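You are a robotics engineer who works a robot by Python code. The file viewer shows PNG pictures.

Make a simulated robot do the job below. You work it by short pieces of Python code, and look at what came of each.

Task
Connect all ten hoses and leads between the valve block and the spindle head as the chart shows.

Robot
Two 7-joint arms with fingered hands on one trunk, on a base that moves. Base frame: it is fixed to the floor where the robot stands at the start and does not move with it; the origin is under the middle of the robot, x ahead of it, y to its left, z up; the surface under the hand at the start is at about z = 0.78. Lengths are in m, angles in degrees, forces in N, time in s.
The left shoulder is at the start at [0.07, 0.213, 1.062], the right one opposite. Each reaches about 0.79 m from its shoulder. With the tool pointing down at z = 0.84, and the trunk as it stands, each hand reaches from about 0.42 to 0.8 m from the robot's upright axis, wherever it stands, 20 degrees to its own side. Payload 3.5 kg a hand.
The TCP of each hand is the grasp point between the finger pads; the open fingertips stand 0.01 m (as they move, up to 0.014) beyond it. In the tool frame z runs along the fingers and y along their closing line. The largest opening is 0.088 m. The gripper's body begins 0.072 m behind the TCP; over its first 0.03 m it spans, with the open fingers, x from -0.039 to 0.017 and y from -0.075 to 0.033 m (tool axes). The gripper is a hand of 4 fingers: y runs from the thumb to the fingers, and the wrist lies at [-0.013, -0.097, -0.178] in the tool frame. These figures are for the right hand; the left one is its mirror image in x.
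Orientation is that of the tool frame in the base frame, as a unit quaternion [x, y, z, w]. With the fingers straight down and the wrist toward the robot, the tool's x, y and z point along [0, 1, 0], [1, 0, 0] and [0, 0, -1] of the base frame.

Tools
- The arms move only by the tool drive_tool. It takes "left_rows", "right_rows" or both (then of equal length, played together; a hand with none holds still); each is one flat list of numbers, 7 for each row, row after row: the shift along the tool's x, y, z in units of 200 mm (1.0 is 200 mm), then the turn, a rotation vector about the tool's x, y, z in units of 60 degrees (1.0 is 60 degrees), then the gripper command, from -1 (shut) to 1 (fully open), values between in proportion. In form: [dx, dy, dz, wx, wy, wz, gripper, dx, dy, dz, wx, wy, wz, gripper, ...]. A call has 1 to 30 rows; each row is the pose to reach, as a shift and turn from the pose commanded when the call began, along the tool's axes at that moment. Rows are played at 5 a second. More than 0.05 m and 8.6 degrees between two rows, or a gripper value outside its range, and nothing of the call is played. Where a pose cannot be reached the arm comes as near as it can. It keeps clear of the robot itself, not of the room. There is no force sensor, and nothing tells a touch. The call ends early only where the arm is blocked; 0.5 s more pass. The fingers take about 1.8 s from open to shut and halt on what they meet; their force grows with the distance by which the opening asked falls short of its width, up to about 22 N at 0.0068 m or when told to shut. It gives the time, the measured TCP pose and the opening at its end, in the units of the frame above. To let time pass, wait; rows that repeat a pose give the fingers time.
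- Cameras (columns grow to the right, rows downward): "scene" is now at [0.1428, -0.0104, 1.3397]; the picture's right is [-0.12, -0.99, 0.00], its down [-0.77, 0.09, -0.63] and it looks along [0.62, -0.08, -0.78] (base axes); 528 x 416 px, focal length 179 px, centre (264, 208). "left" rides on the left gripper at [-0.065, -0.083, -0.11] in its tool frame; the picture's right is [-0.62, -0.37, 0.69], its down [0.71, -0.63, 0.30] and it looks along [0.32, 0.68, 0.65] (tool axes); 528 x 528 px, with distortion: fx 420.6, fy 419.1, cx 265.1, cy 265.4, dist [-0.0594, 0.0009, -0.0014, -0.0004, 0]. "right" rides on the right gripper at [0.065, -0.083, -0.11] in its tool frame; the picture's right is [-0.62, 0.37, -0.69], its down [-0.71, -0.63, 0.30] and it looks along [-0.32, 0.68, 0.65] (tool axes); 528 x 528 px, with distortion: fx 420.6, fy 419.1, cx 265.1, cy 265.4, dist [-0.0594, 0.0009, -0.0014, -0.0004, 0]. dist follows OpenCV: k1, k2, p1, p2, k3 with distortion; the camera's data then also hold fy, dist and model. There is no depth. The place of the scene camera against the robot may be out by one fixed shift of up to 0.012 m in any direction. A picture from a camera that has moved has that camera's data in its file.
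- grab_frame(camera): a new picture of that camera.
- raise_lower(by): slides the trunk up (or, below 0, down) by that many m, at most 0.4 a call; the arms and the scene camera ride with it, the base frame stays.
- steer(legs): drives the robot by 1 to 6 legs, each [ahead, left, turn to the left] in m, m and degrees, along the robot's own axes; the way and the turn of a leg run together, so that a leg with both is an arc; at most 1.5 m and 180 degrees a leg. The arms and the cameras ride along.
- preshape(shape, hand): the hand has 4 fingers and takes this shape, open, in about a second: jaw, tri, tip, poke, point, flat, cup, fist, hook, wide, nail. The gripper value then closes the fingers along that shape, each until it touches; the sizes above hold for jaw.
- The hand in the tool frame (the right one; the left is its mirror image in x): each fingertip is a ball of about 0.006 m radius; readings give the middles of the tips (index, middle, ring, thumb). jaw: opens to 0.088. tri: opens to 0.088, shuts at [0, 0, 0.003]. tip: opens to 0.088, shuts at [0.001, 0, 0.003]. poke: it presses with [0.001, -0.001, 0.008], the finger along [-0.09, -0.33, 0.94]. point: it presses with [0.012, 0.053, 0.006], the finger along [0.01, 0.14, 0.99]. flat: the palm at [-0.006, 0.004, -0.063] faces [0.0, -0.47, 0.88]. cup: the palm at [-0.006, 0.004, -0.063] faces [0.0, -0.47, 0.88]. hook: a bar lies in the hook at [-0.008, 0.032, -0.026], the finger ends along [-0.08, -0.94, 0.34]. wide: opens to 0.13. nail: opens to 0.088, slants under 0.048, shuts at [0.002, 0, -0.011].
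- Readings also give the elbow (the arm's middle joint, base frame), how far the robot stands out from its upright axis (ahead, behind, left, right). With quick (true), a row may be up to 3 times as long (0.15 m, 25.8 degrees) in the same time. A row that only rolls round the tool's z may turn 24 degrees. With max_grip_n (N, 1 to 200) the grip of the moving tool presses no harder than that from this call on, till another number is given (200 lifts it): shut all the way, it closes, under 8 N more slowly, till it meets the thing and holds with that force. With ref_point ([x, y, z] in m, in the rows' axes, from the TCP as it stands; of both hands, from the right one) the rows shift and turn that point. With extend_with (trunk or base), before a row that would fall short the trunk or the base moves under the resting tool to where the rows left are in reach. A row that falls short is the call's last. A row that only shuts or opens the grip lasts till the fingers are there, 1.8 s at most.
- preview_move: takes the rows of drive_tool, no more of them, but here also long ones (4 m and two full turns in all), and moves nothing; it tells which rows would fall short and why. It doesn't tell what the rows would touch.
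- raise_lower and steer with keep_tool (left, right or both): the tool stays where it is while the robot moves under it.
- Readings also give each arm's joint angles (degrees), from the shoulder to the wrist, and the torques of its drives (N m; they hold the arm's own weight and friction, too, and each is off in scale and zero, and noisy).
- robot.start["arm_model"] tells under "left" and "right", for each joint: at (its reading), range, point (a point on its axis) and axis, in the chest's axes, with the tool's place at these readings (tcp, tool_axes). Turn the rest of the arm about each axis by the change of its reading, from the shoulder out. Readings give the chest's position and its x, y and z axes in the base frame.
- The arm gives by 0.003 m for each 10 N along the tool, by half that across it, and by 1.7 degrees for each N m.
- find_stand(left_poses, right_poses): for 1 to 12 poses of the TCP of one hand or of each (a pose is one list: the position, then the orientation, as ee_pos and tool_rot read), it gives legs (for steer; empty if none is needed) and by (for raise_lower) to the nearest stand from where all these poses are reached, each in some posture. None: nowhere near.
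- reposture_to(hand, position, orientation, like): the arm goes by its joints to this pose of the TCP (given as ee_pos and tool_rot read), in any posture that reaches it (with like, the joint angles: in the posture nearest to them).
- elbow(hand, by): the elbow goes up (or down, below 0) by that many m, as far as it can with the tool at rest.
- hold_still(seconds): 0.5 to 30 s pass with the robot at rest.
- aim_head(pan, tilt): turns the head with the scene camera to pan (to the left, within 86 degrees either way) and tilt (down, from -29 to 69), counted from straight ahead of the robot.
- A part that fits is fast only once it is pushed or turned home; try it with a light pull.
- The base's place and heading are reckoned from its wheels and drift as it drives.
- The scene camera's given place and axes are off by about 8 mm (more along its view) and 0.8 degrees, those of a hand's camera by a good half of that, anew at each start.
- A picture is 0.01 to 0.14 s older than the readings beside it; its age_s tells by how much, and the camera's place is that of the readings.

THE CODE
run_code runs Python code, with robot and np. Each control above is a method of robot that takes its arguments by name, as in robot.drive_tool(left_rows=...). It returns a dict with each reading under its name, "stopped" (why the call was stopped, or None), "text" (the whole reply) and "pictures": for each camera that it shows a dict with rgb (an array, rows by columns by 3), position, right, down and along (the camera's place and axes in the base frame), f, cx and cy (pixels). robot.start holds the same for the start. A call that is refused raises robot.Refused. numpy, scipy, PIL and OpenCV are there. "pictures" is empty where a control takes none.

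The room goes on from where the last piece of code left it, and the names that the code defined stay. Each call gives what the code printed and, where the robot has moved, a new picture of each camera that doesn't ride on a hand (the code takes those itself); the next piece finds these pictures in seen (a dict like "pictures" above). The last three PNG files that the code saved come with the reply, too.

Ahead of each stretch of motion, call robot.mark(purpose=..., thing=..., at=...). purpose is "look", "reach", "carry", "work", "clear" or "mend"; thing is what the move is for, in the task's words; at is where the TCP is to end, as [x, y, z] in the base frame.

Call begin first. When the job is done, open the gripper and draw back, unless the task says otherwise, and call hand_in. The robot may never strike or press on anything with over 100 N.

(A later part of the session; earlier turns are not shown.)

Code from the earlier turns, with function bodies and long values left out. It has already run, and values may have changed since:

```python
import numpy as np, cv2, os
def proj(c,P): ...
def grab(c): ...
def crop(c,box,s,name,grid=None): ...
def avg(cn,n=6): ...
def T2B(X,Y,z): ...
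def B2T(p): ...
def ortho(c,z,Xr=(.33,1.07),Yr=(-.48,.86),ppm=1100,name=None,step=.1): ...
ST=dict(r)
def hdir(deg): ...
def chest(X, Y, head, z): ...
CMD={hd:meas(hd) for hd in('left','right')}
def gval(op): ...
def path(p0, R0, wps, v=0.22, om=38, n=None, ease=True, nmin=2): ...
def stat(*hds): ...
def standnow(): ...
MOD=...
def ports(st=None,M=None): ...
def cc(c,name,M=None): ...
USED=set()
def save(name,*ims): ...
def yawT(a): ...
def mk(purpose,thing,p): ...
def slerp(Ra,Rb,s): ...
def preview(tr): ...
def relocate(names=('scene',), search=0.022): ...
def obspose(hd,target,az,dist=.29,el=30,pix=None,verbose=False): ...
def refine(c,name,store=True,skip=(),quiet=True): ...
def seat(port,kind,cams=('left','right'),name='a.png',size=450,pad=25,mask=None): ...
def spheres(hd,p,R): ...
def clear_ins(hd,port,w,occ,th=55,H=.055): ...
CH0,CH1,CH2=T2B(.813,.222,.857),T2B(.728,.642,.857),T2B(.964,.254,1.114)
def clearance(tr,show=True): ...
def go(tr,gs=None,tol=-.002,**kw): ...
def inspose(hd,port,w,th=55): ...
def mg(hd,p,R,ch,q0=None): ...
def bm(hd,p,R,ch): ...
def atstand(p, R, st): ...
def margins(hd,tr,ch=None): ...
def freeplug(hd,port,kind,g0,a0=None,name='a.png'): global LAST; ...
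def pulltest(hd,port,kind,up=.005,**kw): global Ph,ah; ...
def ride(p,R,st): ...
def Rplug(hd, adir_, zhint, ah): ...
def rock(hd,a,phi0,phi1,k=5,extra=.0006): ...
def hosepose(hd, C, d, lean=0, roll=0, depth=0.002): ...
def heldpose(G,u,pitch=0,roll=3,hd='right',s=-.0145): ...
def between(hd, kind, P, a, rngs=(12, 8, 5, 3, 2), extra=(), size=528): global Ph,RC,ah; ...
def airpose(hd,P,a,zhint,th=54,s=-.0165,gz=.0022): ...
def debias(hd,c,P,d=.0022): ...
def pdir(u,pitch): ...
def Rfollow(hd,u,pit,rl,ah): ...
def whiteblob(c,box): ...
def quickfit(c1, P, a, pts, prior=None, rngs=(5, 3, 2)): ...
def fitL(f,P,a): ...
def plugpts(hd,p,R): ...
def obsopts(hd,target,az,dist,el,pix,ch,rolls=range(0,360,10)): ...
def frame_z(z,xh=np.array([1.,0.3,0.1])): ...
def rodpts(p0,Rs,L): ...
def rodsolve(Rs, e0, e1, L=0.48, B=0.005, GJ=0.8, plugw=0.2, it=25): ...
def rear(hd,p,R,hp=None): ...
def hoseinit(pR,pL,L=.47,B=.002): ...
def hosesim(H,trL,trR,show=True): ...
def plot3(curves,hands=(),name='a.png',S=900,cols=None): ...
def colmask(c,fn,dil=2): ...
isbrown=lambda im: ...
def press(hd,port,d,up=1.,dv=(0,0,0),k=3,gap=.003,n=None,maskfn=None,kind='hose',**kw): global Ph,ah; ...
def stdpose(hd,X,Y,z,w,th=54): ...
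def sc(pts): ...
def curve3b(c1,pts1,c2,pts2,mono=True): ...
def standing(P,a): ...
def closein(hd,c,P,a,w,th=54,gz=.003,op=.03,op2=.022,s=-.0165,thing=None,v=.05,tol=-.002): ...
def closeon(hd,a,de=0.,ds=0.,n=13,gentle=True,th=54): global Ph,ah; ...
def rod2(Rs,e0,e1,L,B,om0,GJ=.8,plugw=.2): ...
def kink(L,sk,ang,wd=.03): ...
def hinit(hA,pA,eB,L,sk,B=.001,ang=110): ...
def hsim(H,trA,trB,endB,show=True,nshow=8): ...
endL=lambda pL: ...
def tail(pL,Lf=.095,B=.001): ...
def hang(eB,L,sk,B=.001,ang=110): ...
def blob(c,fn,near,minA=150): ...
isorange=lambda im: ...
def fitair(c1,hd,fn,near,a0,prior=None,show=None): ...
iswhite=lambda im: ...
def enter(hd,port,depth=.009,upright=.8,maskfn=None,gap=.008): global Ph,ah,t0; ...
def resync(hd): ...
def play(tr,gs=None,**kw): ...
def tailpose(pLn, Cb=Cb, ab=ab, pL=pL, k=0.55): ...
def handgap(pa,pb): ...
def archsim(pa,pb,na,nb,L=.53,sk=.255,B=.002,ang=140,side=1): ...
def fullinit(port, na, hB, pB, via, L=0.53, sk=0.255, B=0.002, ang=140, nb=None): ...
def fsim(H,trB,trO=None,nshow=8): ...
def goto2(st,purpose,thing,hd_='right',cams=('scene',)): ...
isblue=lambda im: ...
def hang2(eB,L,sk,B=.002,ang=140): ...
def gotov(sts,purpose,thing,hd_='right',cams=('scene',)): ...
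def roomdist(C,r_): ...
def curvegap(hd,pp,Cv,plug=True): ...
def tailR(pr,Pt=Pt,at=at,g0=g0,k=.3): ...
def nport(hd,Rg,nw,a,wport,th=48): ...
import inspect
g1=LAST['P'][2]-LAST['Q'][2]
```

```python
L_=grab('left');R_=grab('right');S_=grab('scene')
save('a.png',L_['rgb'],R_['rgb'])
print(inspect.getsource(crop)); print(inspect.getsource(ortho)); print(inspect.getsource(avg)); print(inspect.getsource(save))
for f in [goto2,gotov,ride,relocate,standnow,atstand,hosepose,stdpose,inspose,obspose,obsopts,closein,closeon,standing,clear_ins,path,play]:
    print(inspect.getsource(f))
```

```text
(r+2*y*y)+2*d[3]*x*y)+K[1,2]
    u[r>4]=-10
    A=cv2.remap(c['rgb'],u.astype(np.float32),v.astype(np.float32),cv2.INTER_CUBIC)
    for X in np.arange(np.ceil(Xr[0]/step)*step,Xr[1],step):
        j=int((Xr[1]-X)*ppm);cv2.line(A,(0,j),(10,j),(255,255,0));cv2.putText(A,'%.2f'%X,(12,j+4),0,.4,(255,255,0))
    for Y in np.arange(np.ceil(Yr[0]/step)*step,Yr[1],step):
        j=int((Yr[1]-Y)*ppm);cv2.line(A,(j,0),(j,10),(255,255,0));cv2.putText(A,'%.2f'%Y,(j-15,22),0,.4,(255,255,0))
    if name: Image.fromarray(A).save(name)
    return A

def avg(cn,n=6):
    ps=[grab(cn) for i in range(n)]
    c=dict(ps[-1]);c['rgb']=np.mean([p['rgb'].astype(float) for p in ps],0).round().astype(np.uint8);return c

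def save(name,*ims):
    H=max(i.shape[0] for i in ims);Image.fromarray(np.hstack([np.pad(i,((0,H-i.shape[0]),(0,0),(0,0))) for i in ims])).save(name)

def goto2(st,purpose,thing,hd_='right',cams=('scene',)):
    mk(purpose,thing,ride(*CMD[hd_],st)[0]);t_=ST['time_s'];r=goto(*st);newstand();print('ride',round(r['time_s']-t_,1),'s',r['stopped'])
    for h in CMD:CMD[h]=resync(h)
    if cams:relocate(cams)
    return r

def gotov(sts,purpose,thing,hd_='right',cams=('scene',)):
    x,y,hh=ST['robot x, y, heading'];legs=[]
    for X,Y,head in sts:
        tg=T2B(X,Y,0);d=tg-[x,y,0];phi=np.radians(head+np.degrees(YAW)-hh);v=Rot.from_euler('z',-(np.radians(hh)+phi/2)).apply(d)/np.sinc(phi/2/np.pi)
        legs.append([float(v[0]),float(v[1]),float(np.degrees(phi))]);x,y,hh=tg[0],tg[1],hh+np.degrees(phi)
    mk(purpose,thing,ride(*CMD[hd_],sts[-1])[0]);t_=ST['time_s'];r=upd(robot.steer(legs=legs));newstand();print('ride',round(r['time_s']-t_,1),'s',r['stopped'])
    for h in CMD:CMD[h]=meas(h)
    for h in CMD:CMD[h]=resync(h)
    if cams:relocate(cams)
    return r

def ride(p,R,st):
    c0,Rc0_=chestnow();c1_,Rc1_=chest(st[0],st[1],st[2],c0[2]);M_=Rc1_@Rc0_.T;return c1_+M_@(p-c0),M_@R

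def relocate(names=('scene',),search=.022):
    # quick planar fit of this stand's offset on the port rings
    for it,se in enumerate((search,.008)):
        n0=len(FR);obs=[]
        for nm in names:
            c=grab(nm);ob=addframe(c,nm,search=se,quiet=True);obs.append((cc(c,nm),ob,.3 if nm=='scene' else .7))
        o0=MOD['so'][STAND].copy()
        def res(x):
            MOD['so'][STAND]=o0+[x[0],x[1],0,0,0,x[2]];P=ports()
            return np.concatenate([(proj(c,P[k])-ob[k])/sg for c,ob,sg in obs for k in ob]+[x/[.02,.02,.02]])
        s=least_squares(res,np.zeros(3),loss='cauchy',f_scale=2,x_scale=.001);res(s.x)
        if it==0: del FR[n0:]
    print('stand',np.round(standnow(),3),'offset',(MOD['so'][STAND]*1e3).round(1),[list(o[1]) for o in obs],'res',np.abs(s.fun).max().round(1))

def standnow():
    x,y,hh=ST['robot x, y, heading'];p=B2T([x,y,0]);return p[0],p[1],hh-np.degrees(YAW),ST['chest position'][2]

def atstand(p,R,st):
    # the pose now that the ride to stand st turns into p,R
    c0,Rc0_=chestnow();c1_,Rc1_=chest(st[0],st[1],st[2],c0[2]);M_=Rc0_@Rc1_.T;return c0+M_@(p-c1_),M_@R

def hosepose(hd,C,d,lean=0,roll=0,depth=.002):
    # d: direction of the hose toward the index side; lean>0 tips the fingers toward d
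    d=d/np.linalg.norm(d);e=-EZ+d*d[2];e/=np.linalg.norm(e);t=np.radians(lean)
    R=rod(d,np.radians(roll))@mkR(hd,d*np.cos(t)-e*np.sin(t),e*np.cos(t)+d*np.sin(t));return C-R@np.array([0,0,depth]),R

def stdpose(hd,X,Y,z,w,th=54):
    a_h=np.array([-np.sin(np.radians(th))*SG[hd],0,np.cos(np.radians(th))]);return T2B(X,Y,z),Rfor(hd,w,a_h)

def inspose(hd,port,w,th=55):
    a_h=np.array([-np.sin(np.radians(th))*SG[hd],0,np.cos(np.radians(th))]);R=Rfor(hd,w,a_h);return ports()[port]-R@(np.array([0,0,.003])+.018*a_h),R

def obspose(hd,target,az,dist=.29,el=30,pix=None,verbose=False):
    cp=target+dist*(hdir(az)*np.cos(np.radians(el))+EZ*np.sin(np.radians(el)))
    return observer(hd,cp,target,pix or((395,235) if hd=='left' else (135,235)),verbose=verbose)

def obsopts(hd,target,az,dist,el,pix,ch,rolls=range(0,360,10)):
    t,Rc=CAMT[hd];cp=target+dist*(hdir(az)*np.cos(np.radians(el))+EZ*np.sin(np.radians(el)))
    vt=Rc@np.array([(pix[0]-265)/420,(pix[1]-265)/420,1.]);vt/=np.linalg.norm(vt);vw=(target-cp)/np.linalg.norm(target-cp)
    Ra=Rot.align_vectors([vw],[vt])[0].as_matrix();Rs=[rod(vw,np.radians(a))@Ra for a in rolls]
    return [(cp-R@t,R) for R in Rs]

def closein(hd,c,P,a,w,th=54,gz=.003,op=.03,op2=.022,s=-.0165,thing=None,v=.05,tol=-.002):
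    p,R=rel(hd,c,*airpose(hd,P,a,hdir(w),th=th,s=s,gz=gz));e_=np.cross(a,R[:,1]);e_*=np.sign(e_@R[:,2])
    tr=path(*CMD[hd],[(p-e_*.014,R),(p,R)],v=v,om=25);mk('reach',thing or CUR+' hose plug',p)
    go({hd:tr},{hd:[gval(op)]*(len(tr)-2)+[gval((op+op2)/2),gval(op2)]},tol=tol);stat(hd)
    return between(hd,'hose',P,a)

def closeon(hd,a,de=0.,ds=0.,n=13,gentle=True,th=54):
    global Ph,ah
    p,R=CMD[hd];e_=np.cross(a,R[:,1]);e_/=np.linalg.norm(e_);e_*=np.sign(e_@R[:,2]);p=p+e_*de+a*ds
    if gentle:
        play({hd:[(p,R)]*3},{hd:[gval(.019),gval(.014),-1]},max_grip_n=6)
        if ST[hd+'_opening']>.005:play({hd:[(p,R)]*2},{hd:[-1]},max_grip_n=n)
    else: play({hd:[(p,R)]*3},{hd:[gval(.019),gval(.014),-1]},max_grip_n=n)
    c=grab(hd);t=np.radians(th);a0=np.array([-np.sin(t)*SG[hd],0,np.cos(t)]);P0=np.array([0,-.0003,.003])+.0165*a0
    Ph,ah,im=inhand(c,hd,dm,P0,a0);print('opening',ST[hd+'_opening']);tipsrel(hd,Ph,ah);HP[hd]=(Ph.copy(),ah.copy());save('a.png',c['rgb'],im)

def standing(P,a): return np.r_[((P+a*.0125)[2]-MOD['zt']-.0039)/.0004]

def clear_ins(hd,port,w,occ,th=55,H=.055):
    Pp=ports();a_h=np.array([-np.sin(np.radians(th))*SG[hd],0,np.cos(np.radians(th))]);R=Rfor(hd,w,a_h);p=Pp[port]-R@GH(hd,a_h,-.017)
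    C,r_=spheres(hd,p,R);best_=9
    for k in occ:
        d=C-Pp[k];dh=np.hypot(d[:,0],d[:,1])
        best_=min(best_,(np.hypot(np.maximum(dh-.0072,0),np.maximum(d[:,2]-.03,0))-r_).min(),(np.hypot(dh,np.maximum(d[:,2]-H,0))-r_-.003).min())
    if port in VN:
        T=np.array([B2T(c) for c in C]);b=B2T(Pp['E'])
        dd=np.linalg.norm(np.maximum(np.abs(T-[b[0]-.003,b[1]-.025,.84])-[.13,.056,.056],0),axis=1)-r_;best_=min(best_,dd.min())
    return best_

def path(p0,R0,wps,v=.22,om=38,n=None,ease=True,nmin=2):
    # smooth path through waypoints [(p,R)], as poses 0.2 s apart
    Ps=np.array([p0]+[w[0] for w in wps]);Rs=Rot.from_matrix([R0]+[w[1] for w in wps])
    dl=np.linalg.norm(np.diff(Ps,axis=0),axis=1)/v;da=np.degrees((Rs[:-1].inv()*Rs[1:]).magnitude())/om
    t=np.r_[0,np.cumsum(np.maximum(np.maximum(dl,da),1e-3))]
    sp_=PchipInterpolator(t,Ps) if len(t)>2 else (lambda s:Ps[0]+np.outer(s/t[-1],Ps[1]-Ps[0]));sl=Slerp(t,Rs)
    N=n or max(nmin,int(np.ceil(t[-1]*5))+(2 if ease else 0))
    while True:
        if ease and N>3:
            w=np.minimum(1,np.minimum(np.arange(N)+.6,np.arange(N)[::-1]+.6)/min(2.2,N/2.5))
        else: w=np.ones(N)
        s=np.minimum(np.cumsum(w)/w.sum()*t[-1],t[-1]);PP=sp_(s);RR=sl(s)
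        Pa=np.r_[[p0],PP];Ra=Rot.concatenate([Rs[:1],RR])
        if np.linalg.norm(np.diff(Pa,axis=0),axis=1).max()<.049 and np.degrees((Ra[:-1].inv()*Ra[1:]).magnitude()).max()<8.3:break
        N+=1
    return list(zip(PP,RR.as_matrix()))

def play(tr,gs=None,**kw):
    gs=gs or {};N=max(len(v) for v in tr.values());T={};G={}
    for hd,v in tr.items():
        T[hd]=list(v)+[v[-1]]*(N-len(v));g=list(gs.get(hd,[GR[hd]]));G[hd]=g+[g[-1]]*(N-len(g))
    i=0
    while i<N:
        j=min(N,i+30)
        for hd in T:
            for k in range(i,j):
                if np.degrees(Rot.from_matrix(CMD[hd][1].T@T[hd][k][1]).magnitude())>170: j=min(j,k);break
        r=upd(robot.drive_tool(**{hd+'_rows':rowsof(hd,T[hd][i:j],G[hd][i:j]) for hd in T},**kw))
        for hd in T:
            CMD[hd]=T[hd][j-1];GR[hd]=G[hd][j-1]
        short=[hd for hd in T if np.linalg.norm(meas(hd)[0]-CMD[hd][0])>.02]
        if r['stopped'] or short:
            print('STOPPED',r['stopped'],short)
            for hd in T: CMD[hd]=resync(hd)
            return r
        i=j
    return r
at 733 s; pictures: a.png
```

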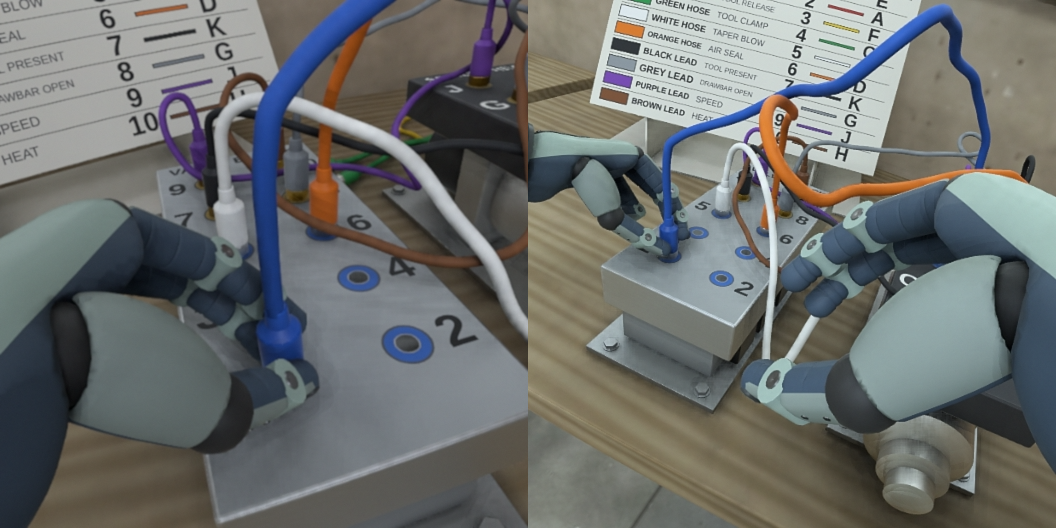

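```python
S_=avg('scene',4); save('a.png',cv2.resize(S_['rgb'][90:260,100:400],None,fx=3.5,fy=3.5,interpolation=cv2.INTER_CUBIC))
```

```text
at 733 s; pictures: a.png
```

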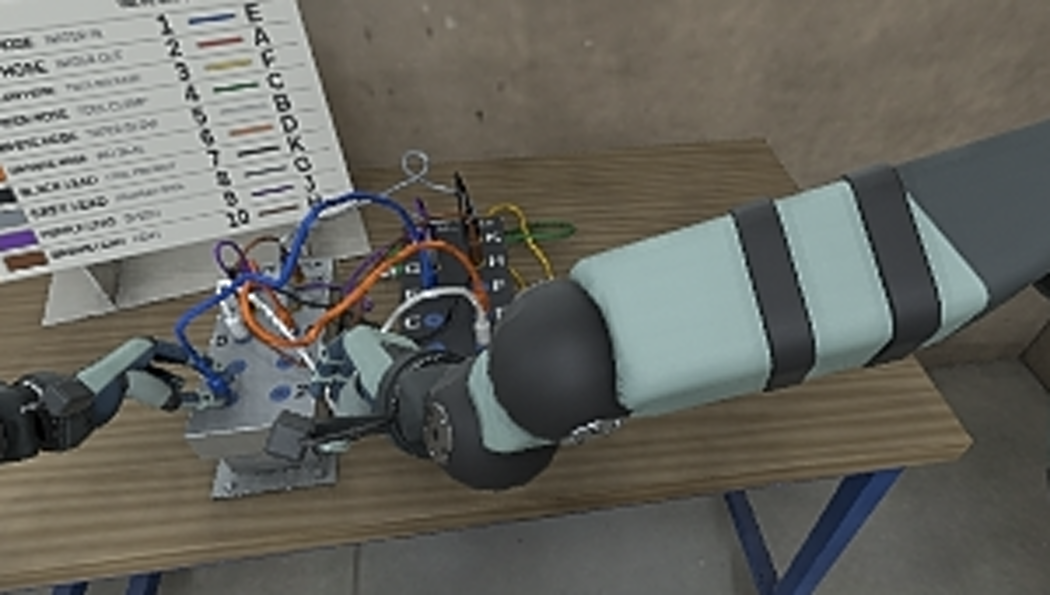

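```python
print({k:B2T(v).round(3) for k,v in ports().items()})
for hd in ('left','right'):
    for port,occ in (('4',['1','5','6']),('C',['B','D','E'])):
        print(hd,port,[(w,round(clear_ins(hd,port,w,occ,th=50)*1e3)) for w in range(-70,80,10)])
Cg=T2B(.82,.02,.79)
for st in [(.15,-.2,10),(.15,-.1,0),(.15,0,-10),(.1,-.1,0),(.1,0,-10),(.05,0,-10),(.15,.1,-15)]:
    ch=chest(*st,1.06)
    print(st,[bm('right',*hosepose('right',Cg,hdir(90+w),lean,0),ch) for w in (-20,0,20) for lean in (0,20)])
```

```text
{'1': array([0.478, 0.337, 0.859]), '2': array([0.479, 0.287, 0.859]), '3': array([0.522, 0.337, 0.859]), '4': array([0.523, 0.287, 0.859]), '5': array([0.567, 0.338, 0.859]), '6': array([0.567, 0.287, 0.859]), '7': array([0.611, 0.338, 0.859]), '8': array([0.611, 0.288, 0.859]), '9': array([0.655, 0.338, 0.859]), '10': array([0.655, 0.288, 0.859]), 'A': array([0.48 , 0.126, 0.896]), 'B': array([0.481, 0.076, 0.896]), 'C': array([0.524, 0.127, 0.896]), 'D': array([0.525, 0.076, 0.896]), 'E': array([0.568, 0.127, 0.896]), 'F': array([0.569, 0.077, 0.896]), 'G': array([0.613, 0.127, 0.896]), 'H': array([0.613, 0.077, 0.896]), 'J': array([0.657, 0.128, 0.896]), 'K': array([0.657, 0.078, 0.896])}
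left 4 [(-70, -7), (-60, -3), (-50, -6), (-40, -16), (-30, -11), (-20, -14), (-10, -7), (0, -2), (10, 5), (20, 11), (30, 15), (40, 16), (50, 13), (60, 13), (70, 13)]
left C [(-70, 9), (-60, 12), (-50, 14), (-40, 17), (-30, 21), (-20, 19), (-10, 9), (0, -2), (10, -11), (20, -13), (30, -4), (40, -4), (50, -9), (60, -17), (70, -9)]
right 4 [(-70, -10), (-60, -16), (-50, -10), (-40, -2), (-30, -3), (-20, -12), (-10, -12), (0, -3), (10, 7), (20, 18), (30, 21), (40, 18), (50, 15), (60, 12), (70, 10)]
right C [(-70, 15), (-60, 17), (-50, 19), (-40, 20), (-30, 16), (-20, 11), (-10, 5), (0, -1), (10, -7), (20, -13), (30, -10), (40, -16), (50, -10), (60, -9), (70, -9)]
(0.15, -0.2, 10) [-99, -99, -99, -99, -99, -99]
(0.15, -0.1, 0) [-99, 3, -99, -99, -99, -99]
(0.15, 0, -10) [-99, 3, -99, 3, -99, -99]
(0.1, -0.1, 0) [-99, -99, -99, -99, -99, -99]
(0.1, 0, -10) [-99, -99, -99, -99, -99, -99]
(0.05, 0, -10) [-99, -99, -99, -99, -99, -99]
(0.15, 0.1, -15) [-99, 10, -99, 11, -99, -99]
at 733 s; pictures: none, as the robot has not moved
```

```python
print(B2T(CH0).round(2),B2T(CH1).round(2),B2T(CH2).round(2), ST.get('robot stands out'), [k for k in ST])
for st in [(.15,.1,0),(.15,.1,15),(.15,.2,0),(.1,.1,15),(.1,.2,0),(.1,.2,15),(.15,0,15),(.15,0,30),(.1,.06,20),(.05,.1,20)]:
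    ch=chest(*st,1.06)
    print(st,[bm('right',*hosepose('right',Cg,hdir(90+w),lean,0),ch) for w in (-20,0,20) for lean in (0,20)])
```

```text
[0.81 0.22 0.86] [0.73 0.64 0.86] [0.96 0.25 1.11] None ['stopped', 'text', 'time_s', 'left_ee_pos', 'left_tool_rot', 'left_opening', 'left_shape', 'left_fingertips', 'left_joint angles', 'left_joint torques', 'left_elbow', 'right_ee_pos', 'right_tool_rot', 'right_opening', 'right_shape', 'right_fingertips', 'right_joint angles', 'right_joint torques', 'right_elbow', "left joints allow a turn about the tool's z of", 'trunk travel left (down, up)', 'robot x, y, heading', 'stands out', 'chest position', 'chest axes', 'head pan, tilt', 'pictures']
(0.15, 0.1, 0) [18, 35, 28, 39, 32, 38]
(0.15, 0.1, 15) [35, 50, 45, 58, 56, 62]
(0.15, 0.2, 0) [32, 48, 40, 50, 43, 48]
(0.1, 0.1, 15) [34, 51, 44, 57, 49, 55]
(0.1, 0.2, 0) [21, 40, 30, 40, 33, -99]
(0.1, 0.2, 15) [42, 56, 53, 63, 59, 51]
(0.15, 0, 15) [22, 41, 33, 49, 41, 51]
(0.15, 0, 30) [37, 46, 46, 48, 49, 55]
(0.1, 0.06, 20) [35, 48, 46, 60, 52, 60]
(0.05, 0.1, 20) [34, 54, 45, 52, 47, 34]
at 733 s; pictures: none, as the robot has not moved
```

```python
USED.add('1');p1,R1_=CMD['left'];p1=p1-[0,0,.003];w_=hdir(yawT(R1_[:,2]))
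pW=stdpose('left',.42,.44,1.06,-70,50)
trL=[(p1,R1_)]*2+path(p1,R1_,[(p1+[0,0,.012]-w_*.03,R1_),(p1+[0,0,.06]-w_*.08,R1_),pW],v=.14)
pR1=hosepose('right',T2B(.52,-.11,1.04),hdir(110),15,0)
p0,R0_=CMD['right']
trR=path(p0,R0_,[(T2B(.315,.14,1.03),slerp(R0_,pR1[1],.15)),(T2B(.37,-.03,1.07),slerp(R0_,pR1[1],.6)),pR1])
w=clearance({'left':trL,'right':trR});print(margins('right',trR),margins('left',trL),preview({'left':trL,'right':trR}))
```

```text
rows 13 near: {'l-valve': (6, 0), 'l-plugs': (2, 2)}
[28, 24, 21, 22, 24, 27, 32, 31, 31, 33, 36, 40, 42] [49, 49, 50, 51, 52, 54, 55, 50, 44, 38, 31, 27, 25] True
at 733 s; pictures: scene
```

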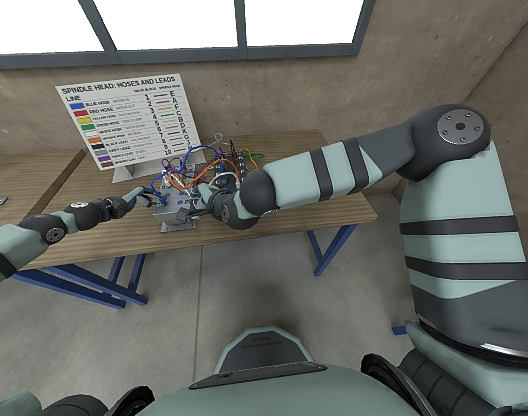

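```python
mk('clear','blue plug in port 1',pW[0])
play({'left':trL,'right':trR},{'left':[gval(.026)],'right':[gval(.03)]});stat()
V=seat('1','hose',cams=('left',),name='c.png')
L_=avg('left',3);R_=avg('right',3)
save('a.png',L_['rgb'],R_['rgb'])
```

```text
left T [0.4189 0.4406 1.06  ] err mm [-1.1  0.6  0. ] deg 0.3 open 0.0262 q [144.0, 83.7, 63.2, 93.6, 57.1, -17.0, -29.2] elb [0.01 0.56 1.1 ]
right T [ 0.5208 -0.1121  1.0413] err mm [ 0.7 -1.6 -0.6] deg 0.21 open 0.0293 q [126.4, 23.2, 55.0, 57.2, 43.7, -39.4, -52.8] elb [ 0.17 -0.25  1.21]
l:2,3,4 0.6mm/0.4px 1 nut gap 0.9 tilt [ 1.7 -1.8] [46]
at 736 s; pictures: scene, c.png, a.png
```

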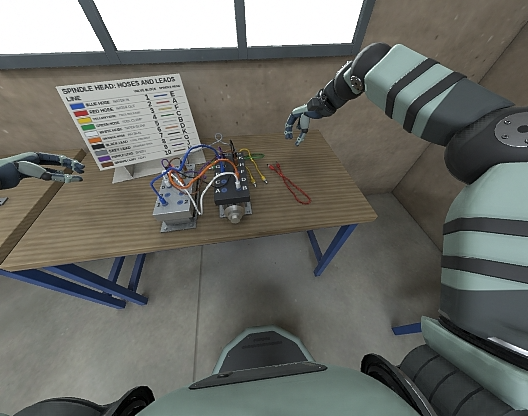

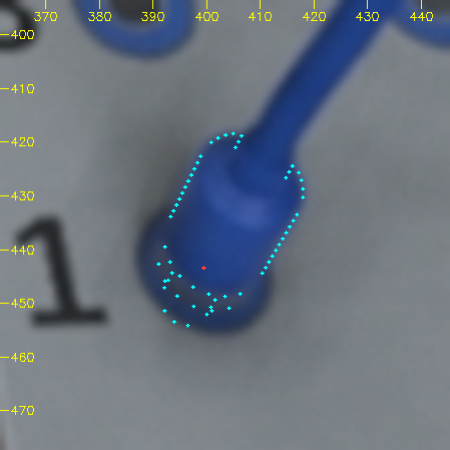

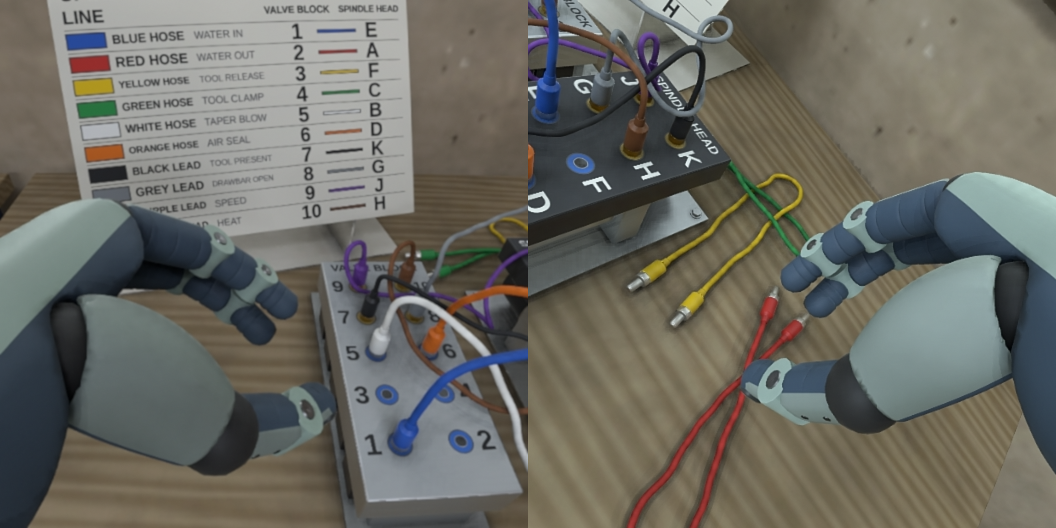

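```python
R_=avg('right',6);S_=avg('scene',8)
cR=refine(R_,'right',False);cS=cc(S_,'scene');cL=refine(L_,'left',False)
A=ortho(cR,.785,(.55,.98),(-.25,.15),2000,step=.05)
B_=crop(R_,(180,150,320,290),6,None,grid=10)
save('a.png',A,B_)
crop(S_,(140,125,280,235),8,'b.png',grid=10)
```

```text
r:F 0.3mm/0.0px l:2,3,4 0.6mm/0.4px
at 736 s; pictures: a.png, b.png
```

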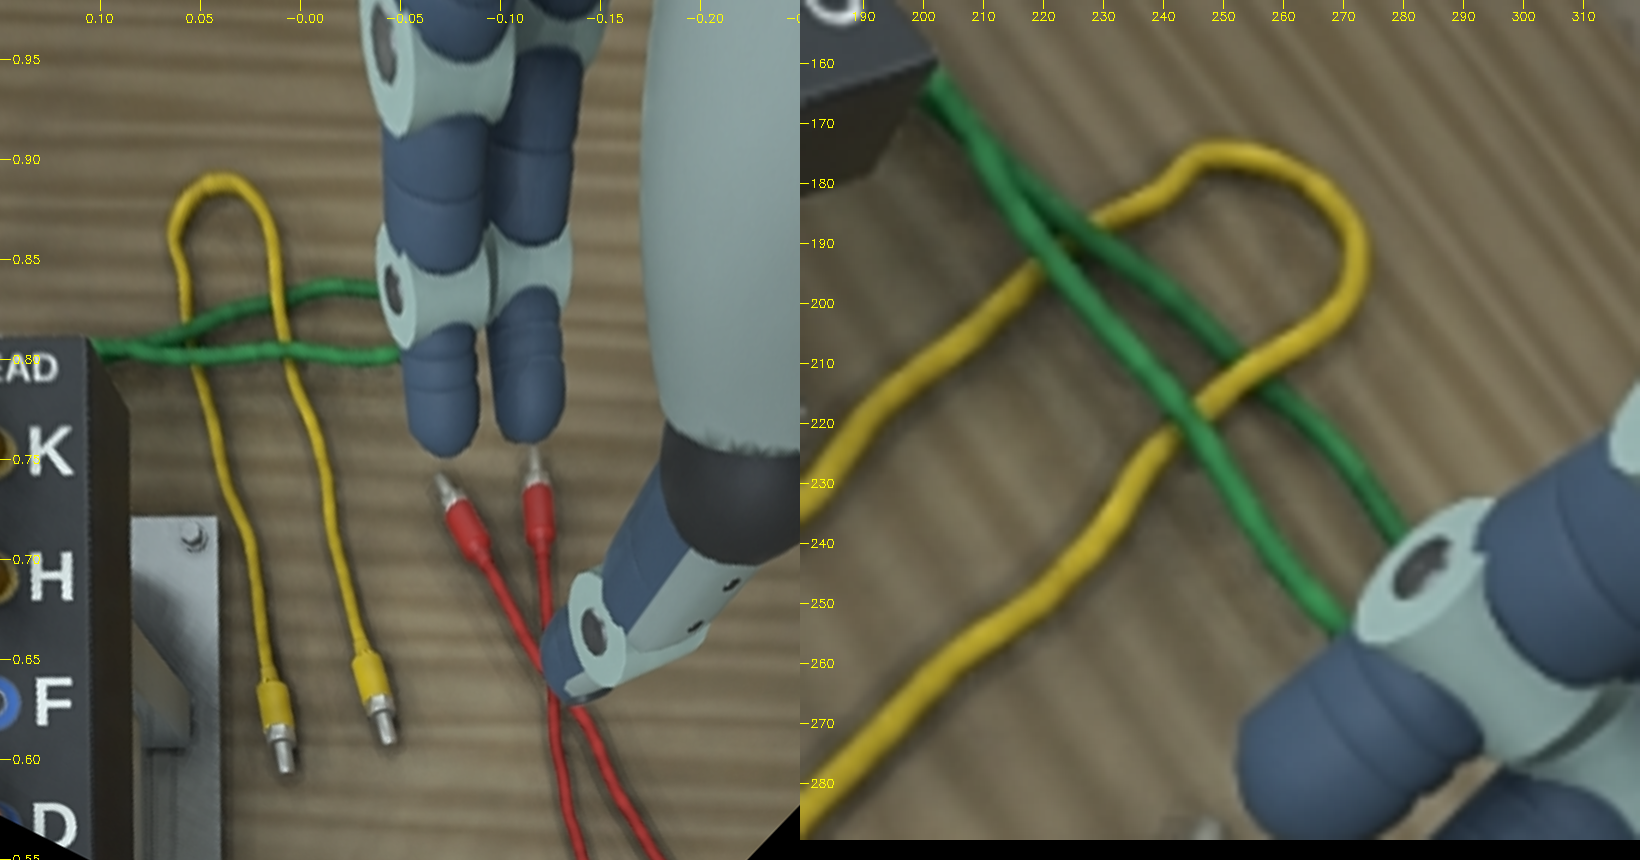

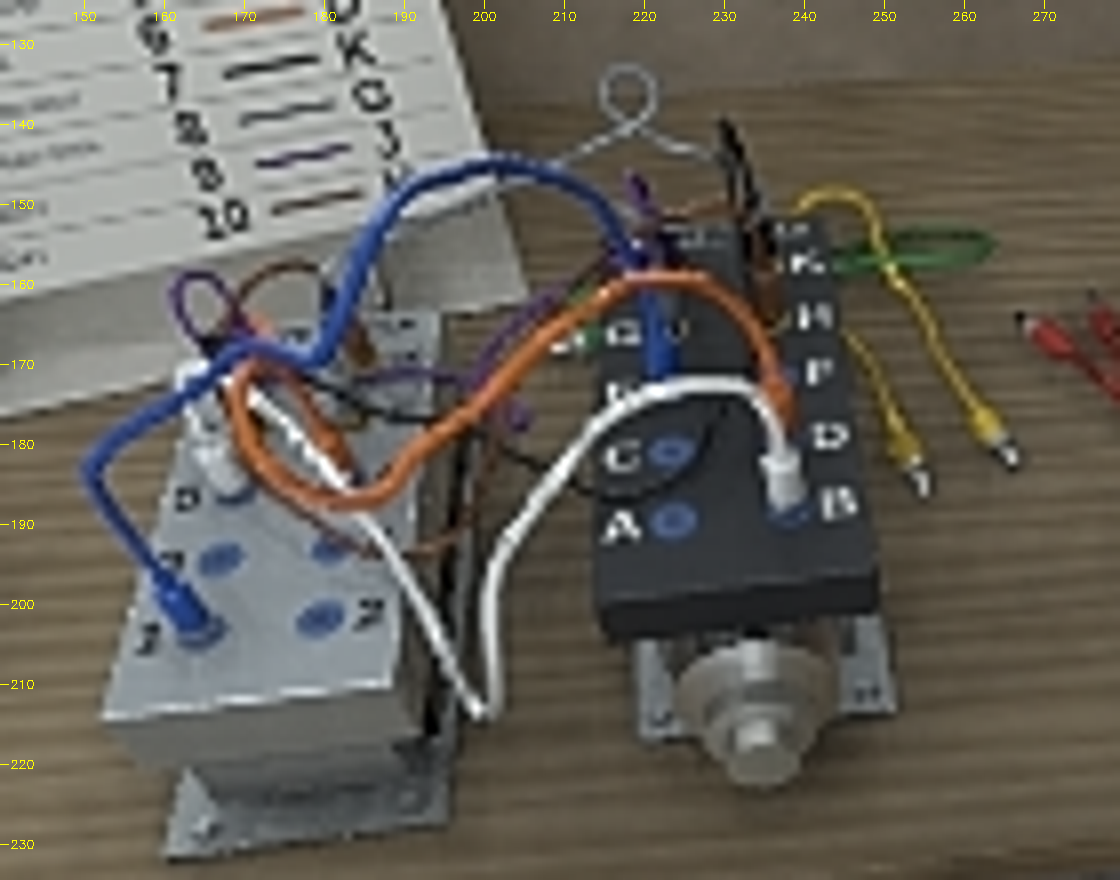

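```python
Pp=ports()
for st in [(-.12,.12,0),(-.12,.16,0),(-.12,.2,0),(-.12,.24,0),(-.16,.2,0),(-.08,.2,0),(-.16,.16,0),(-.12,.16,8),(-.12,.24,-8)]:
    ch=chest(*st,1.06)
    print(st,'Lspot',[bm('left',*stdpose('left',.42,-.07,.815,w,49),ch) for w in (-50,-65)],
      'LC',[bm('left',*inspose('left','C',w,49),ch) for w in (-25,-40,-55)],
      'R4',[bm('right',*inspose('right','4',w,49),ch) for w in (25,40,55)],
      'L3',[bm('left',*inspose('left','3',w,49),ch) for w in (-80,)],'RF',[bm('right',*inspose('right','F',w,49),ch) for w in (80,)])
```

```text
(-0.12, 0.12, 0) Lspot [12, 19] LC [11, 26, 40] R4 [-99, 5, 13] L3 [61] RF [48]
(-0.12, 0.16, 0) Lspot [6, 12] LC [5, 20, 34] R4 [5, 10, 20] L3 [58] RF [53]
(-0.12, 0.2, 0) Lspot [-99, 5] LC [3, 15, 27] R4 [8, 15, 26] L3 [56] RF [57]
(-0.12, 0.24, 0) Lspot [-99, -99] LC [6, 9, 21] R4 [5, 20, 32] L3 [55] RF [61]
(-0.16, 0.2, 0) Lspot [-99, 3] LC [8, 15, 25] R4 [8, 15, 23] L3 [59] RF [49]
(-0.08, 0.2, 0) Lspot [-99, 7] LC [-99, 12, 27] R4 [-99, 10, 26] L3 [44] RF [56]
(-0.16, 0.16, 0) Lspot [4, 11] LC [8, 21, 32] R4 [-99, 9, 16] L3 [62] RF [45]
(-0.12, 0.16, 8) Lspot [-99, 4] LC [4, 14, 25] R4 [3, 14, 28] L3 [56] RF [58]
(-0.12, 0.24, -8) Lspot [-99, 7] LC [-99, 14, 29] R4 [7, 14, 23] L3 [47] RF [47]
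at 736 s; pictures: none, as the robot has not moved
```

```python
Cg=T2B(.797,-.015,.791)
p0,R0_=CMD['right']
for st in [(.12,.05,5),(.12,.0,8),(.1,0,10),(.14,.03,5),(.12,-.03,12),(.1,-.03,14),(.08,-.03,14),(.12,.08,2)]:
    ch=chest(*st,1.06);ph=ride(p0,R0_,st)
    print(st,B2T(ph[0]).round(3),B2T(ride(*CMD['left'],st)[0]).round(2),[mg('right',*hosepose('right',Cg,hdir(90+w),lean,0),ch) for w in (0,10,20) for lean in (0,10)])
for w in (0,10,20):
    for lean in (0,10):
        pp=hosepose('right',Cg,hdir(90+w),lean,0);print(w,lean,{k:round(v*1e3) for k,v in roomdist(*spheres('right',*pp)).items() if v<.06})
print(ST['stands out'])
```

```text
(0.12, 0.05, 5) [ 0.775 -0.043  1.044] [0.6  0.49 1.06] [34, 41, 37, 43, 40, 44]
(0.12, 0.0, 8) [ 0.779 -0.058  1.044] [0.58 0.46 1.06] [30, 38, 34, 41, 37, 42]
(0.1, 0, 10) [ 0.761 -0.035  1.044] [0.54 0.48 1.06] [31, 39, 35, 42, 38, 42]
(0.14, 0.03, 5) [ 0.795 -0.063  1.044] [0.62 0.47 1.06] [33, 41, 37, 43, 40, 45]
(0.12, -0.03, 12) [ 0.782 -0.042  1.044] [0.55 0.47 1.06] [31, 40, 36, 43, 39, 45]
(0.1, -0.03, 14) [ 0.762 -0.019  1.044] [0.51 0.48 1.06] [32, 41, 37, 44, 40, 45]
(0.08, -0.03, 14) [ 0.742 -0.019  1.044] [0.49 0.48 1.06] [29, 38, 34, 40, 37, 41]
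(0.12, 0.08, 2) [ 0.77  -0.047  1.044] [0.63 0.49 1.06] [34, 41, 37, 42, 39, 42]
0 0 {'spindle': 3, 'table': 2, 'plugs': 32}
0 10 {'spindle': 14, 'table': 1, 'plugs': 44}
10 0 {'spindle': 0, 'table': 2, 'plugs': 33}
10 10 {'spindle': 22, 'table': 1, 'plugs': 52}
20 0 {'spindle': 13, 'table': 2, 'plugs': 43}
20 10 {'spindle': 36, 'table': 1}
[0.704, 0.265, 0.56, 0.383]
at 736 s; pictures: none, as the robot has not moved
```

```python
R0pic=(R_,cR);S0pic=(S_,cS);L0pic=(L_,cL)
r=goto2((.10,-.01,10),'reach','green hose',hd_='right');stat()
R_=avg('right',4);S_=avg('scene',8);L_=avg('left',4)
save('a.png',L_['rgb'],R_['rgb'])
```

```text
ride 2.5 s None
resync left [-0.4  0.6  0.5] 0.08
resync right [ 0.5 -0.8 -0.4] 0.09
stand [ 0.102 -0.007 10.5    1.063] offset [-7.9 10.5  0.1  0.1  0.1 15.1] [['3', 'A']] res 1.1
left T [0.5436 0.4757 1.0595] err mm [ 0.4 -0.6 -0.5] deg 0.08 open 0.0262 q [143.9, 83.9, 63.2, 93.8, 56.9, -17.0, -29.2] elb [0.12 0.5  1.1 ]
right T [ 0.7632 -0.0381  1.0426] err mm [-0.5  0.8  0.4] deg 0.09 open 0.0293 q [126.5, 23.3, 55.1, 57.5, 43.7, -39.1, -52.6] elb [ 0.46 -0.26  1.21]
at 739 s; pictures: scene, a.png
```

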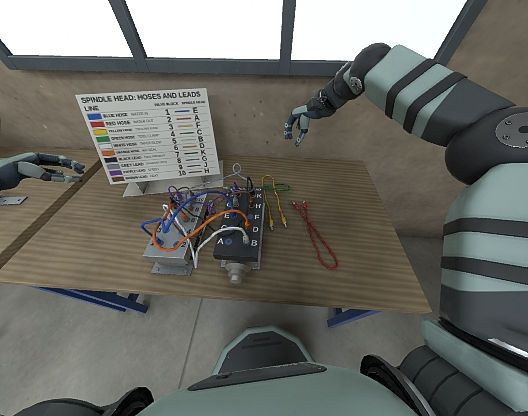

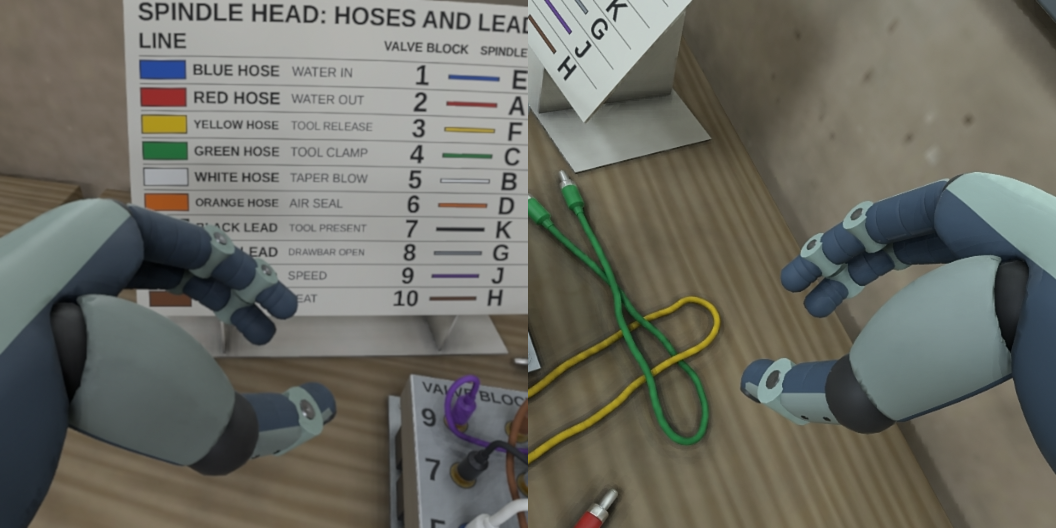

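```python
R1=R_;c1=cc(R1,'right');S1pic=(S_,cc(S_,'scene'))
A=ortho(c1,.785,(.70,.93),(-.12,.24),3000,step=.025)
B_=crop(R_,(60,270,210,460),4,None,grid=10)
save('a.png',A,B_)
A=crop(S_,(130,150,300,290),6,None,grid=10)
for k,v in ports().items():
    u=(proj(S1pic[1],v)-[130,150]+.5)*6;cv2.circle(A,(int(u[0]),int(u[1])),2,(255,0,0),-1)
save('b.png',A)
```

```text
at 739 s; pictures: a.png, b.png
```

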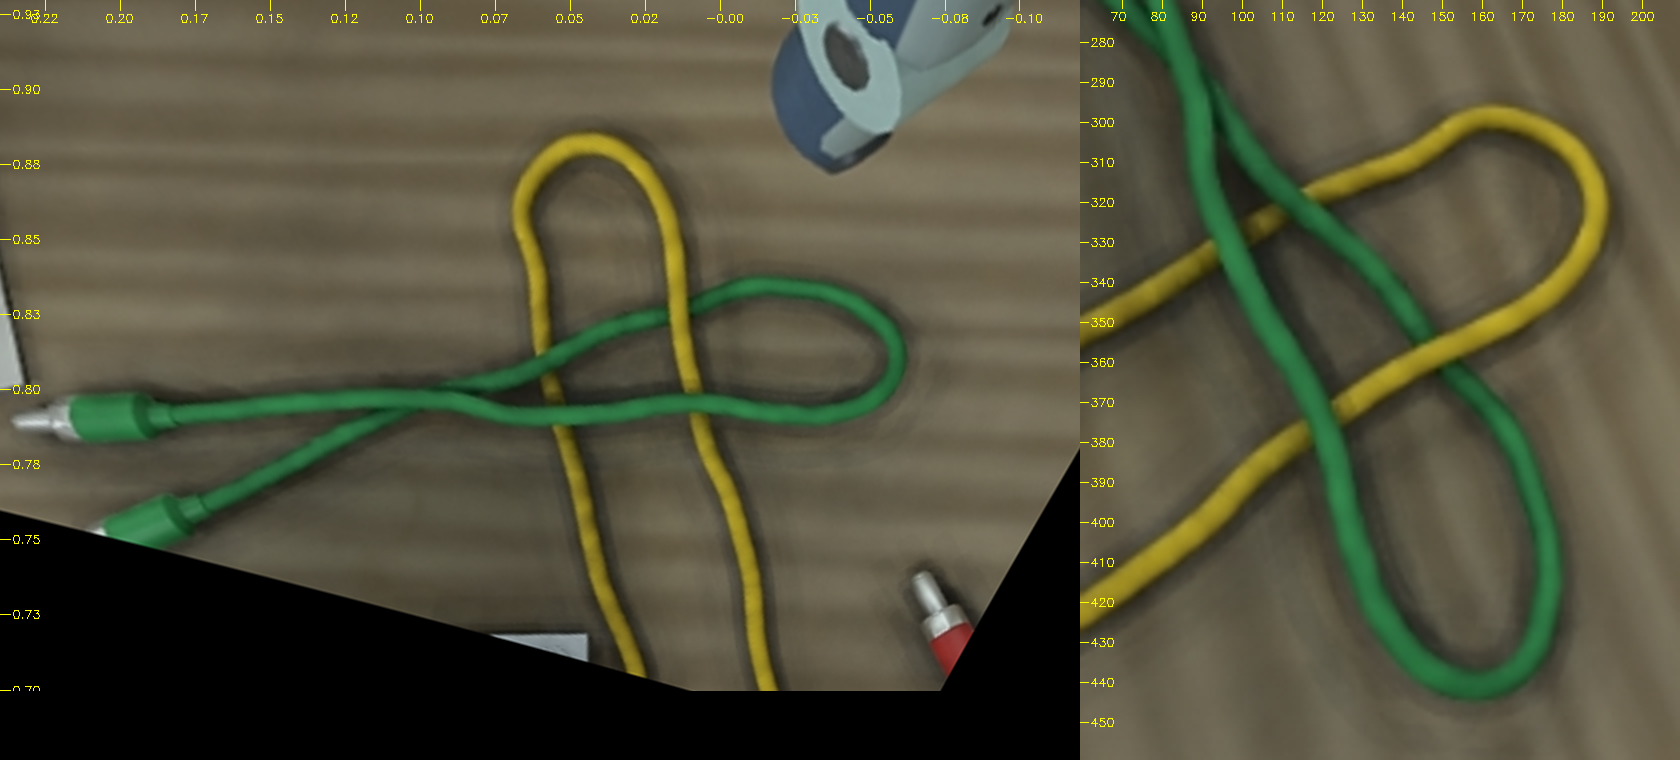

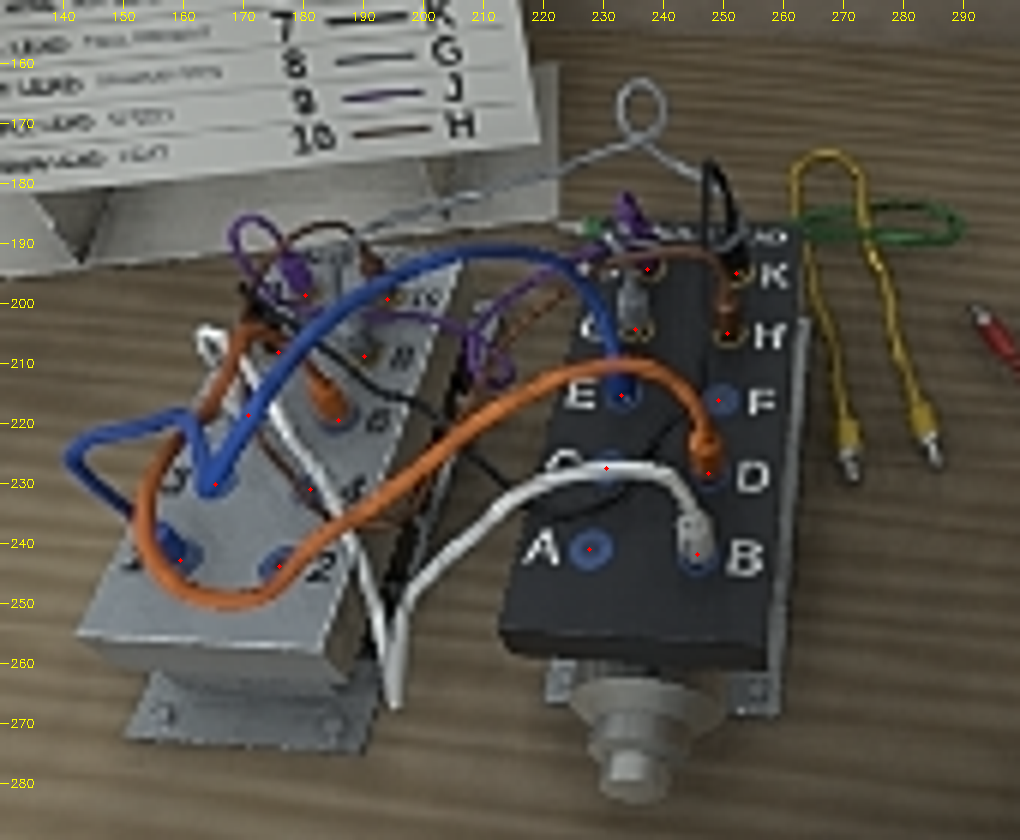

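```python
CUR='green'
Cg=T2B(.791,-.010,.791)
pp=hosepose('right',Cg,hdir(100),10,0);ph=(pp[0]+[0,0,.04],pp[1])
tr=path(*CMD['right'],[ph],v=.18)
mk('reach','green hose',pp[0]);go({'right':tr},{'right':[gval(.024)]});stat('right')
R2=avg('right',4);c2=cc(R2,'right')
A=ortho(c2,.785,(.74,.90),(-.08,.12),4000,step=.025)
save('a.png',R2['rgb'],A)
```

```text
rows 8 near: {}
right T [ 0.7921 -0.0104  0.8319] err mm [ 1.  -0.1 -1.1] deg 0.11 open 0.0239 q [105.3, 19.5, 55.8, 65.9, 37.8, -0.7, -32.5] elb [ 0.5  -0.23  1.12]
at 741 s; pictures: scene, a.png
```

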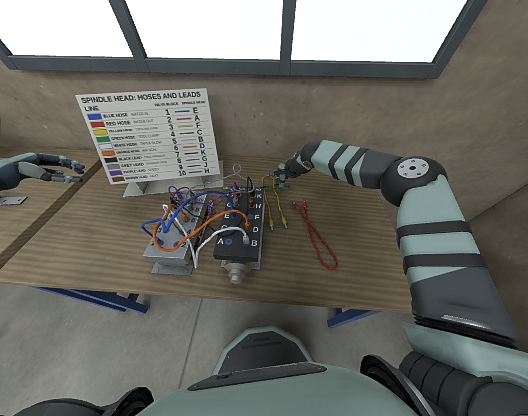

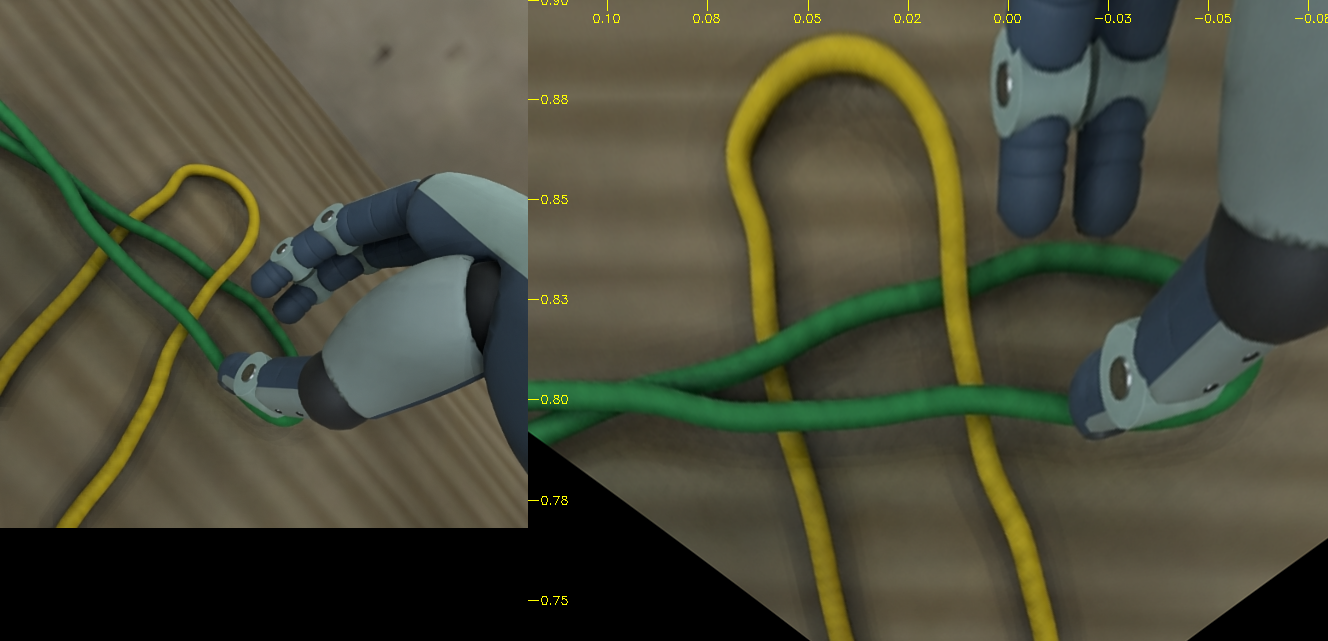

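```python
def isgreen(A):
    A=A.astype(float);return (A[...,1]>1.25*A[...,0])&(A[...,1]>1.1*A[...,2])&(A[...,1]>30)
def strand(c,z,Y,X0,fn,hw=.012):
    A=ortho(c,z,(X0-hw,X0+hw),(Y-.001,Y+.001),10000,step=10);m=fn(A).mean(1)>.5
    from scipy.ndimage import label
    l,n=label(m)
    if n==0:return np.nan,np.nan
    k=min(range(1,n+1),key=lambda k:abs(np.where(l==k)[0].mean()-len(m)/2));i=np.where(l==k)[0]
    return X0+hw-i.mean()/10000,len(i)/10
def height(ca,cb,Y,X0,fn,zs=(.785,.80)):
    o=[]
    for z in zs:
        sh=lambda c:X0-(X0-B2T(c['position'])[0])*(z-.785)/(c['position'][2]-.785)
        o.append((strand(ca,z,Y,sh(ca),fn),strand(cb,z,Y,sh(cb),fn)))
    d=[a[0]-b[0] for a,b in o];f=d[0]/(d[0]-d[1]);return round(o[0][0][0]+f*(o[1][0][0]-o[0][0][0]),4),round(zs[0]+f*(zs[1]-zs[0]),4),[(a[1],b[1]) for a,b in o]
for Y in (.07,.04,.03,.02,.01,0,-.008,-.013):print('near',Y,height(c1,c2,Y,.796,isgreen))
for Y in (.04,.03,0,-.01,-.02,-.03):print('far',Y,height(c1,c2,Y,.83 if Y<.02 else .82,isgreen))
print(B2T(c1['position']),B2T(c2['position']),MOD['zt'])
```

```text
near 0.07 (np.float64(0.7883), np.float64(0.7991), [(8.2, 8.1), (8.0, 7.4)])
near 0.04 (np.float64(0.7869), np.float64(0.8007), [(8.5, 8.2), (8.3, 7.4)])
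near 0.03 (np.float64(0.7878), np.float64(0.8007), [(8.5, 8.2), (8.0, 7.3)])
near 0.02 (np.float64(0.7896), np.float64(0.8005), [(8.1, 8.0), (7.8, 7.2)])
near 0.01 (np.float64(0.791), np.float64(0.7994), [(6.8, 7.4), (7.4, 6.8)])
near 0 (np.float64(0.7911), np.float64(0.7983), [(8.0, 8.2), (8.0, 7.4)])
near -0.008 (np.float64(0.7897), np.float64(0.7988), [(8.2, 8.3), (7.9, 7.4)])
near -0.013 (np.float64(0.7903), np.float64(0.7941), [(7.9, 8.2), (7.6, 0.8)])
far 0.04 (np.float64(0.8148), np.float64(0.7932), [(8.3, 8.6), (8.5, 7.9)])
far 0.03 (np.float64(0.8193), np.float64(0.7914), [(8.0, 8.3), (7.7, 7.5)])
far 0 (np.float64(0.8285), np.float64(0.7911), [(7.8, 8.4), (7.7, 7.6)])
far -0.01 (np.float64(0.8329), np.float64(0.7883), [(7.8, 8.2), (7.5, 7.4)])
far -0.02 (np.float64(0.8337), np.float64(0.787), [(7.5, 8.5), (7.2, 7.7)])
far -0.03 (np.float64(0.8327), np.float64(0.7869), [(7.3, 8.7), (7.1, 8.1)])
[ 0.6699 -0.0555  1.1592] [0.6982 0.0206 0.9457] 0.7812212791802131
at 741 s; pictures: none, as the robot has not moved
```

```python
Cg=T2B(.790,-.012,.796)
pp=hosepose('right',Cg,hdir(96),10,0,depth=.0005)
tr=path(*CMD['right'],[pp],v=.07)
mk('reach','green hose',pp[0]);go({'right':tr+[pp]*2},{'right':[gval(.024)]*(len(tr)-1)+[gval(.02),gval(.013),-1]},max_grip_n=12);stat('right')
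R3=grab('right');c3=cc(R3,'right')
A=crop(R3,(150,220,390,460),2.2,None)
save('a.png',R3['rgb'],A);print(ST['right_fingertips'])
```

```text
rows 7 near: {'r-spindle': (18, 4), 'r-table': (5, 4)}
right T [ 0.7901 -0.0123  0.7961] err mm [ 0.1 -0.2 -0.4] deg 0.17 open 0.0 q [101.5, 18.3, 54.9, 65.4, 37.0, 3.8, -28.7] elb [ 0.5  -0.22  1.1 ]
[[0.008, 0.0082, 0.0048], [-0.0071, 0.0058, 0.0034], [-0.0214, -0.0057, -0.0462], [-0.0003, -0.0085, 0.0038]]
at 744 s; pictures: scene, a.png
```

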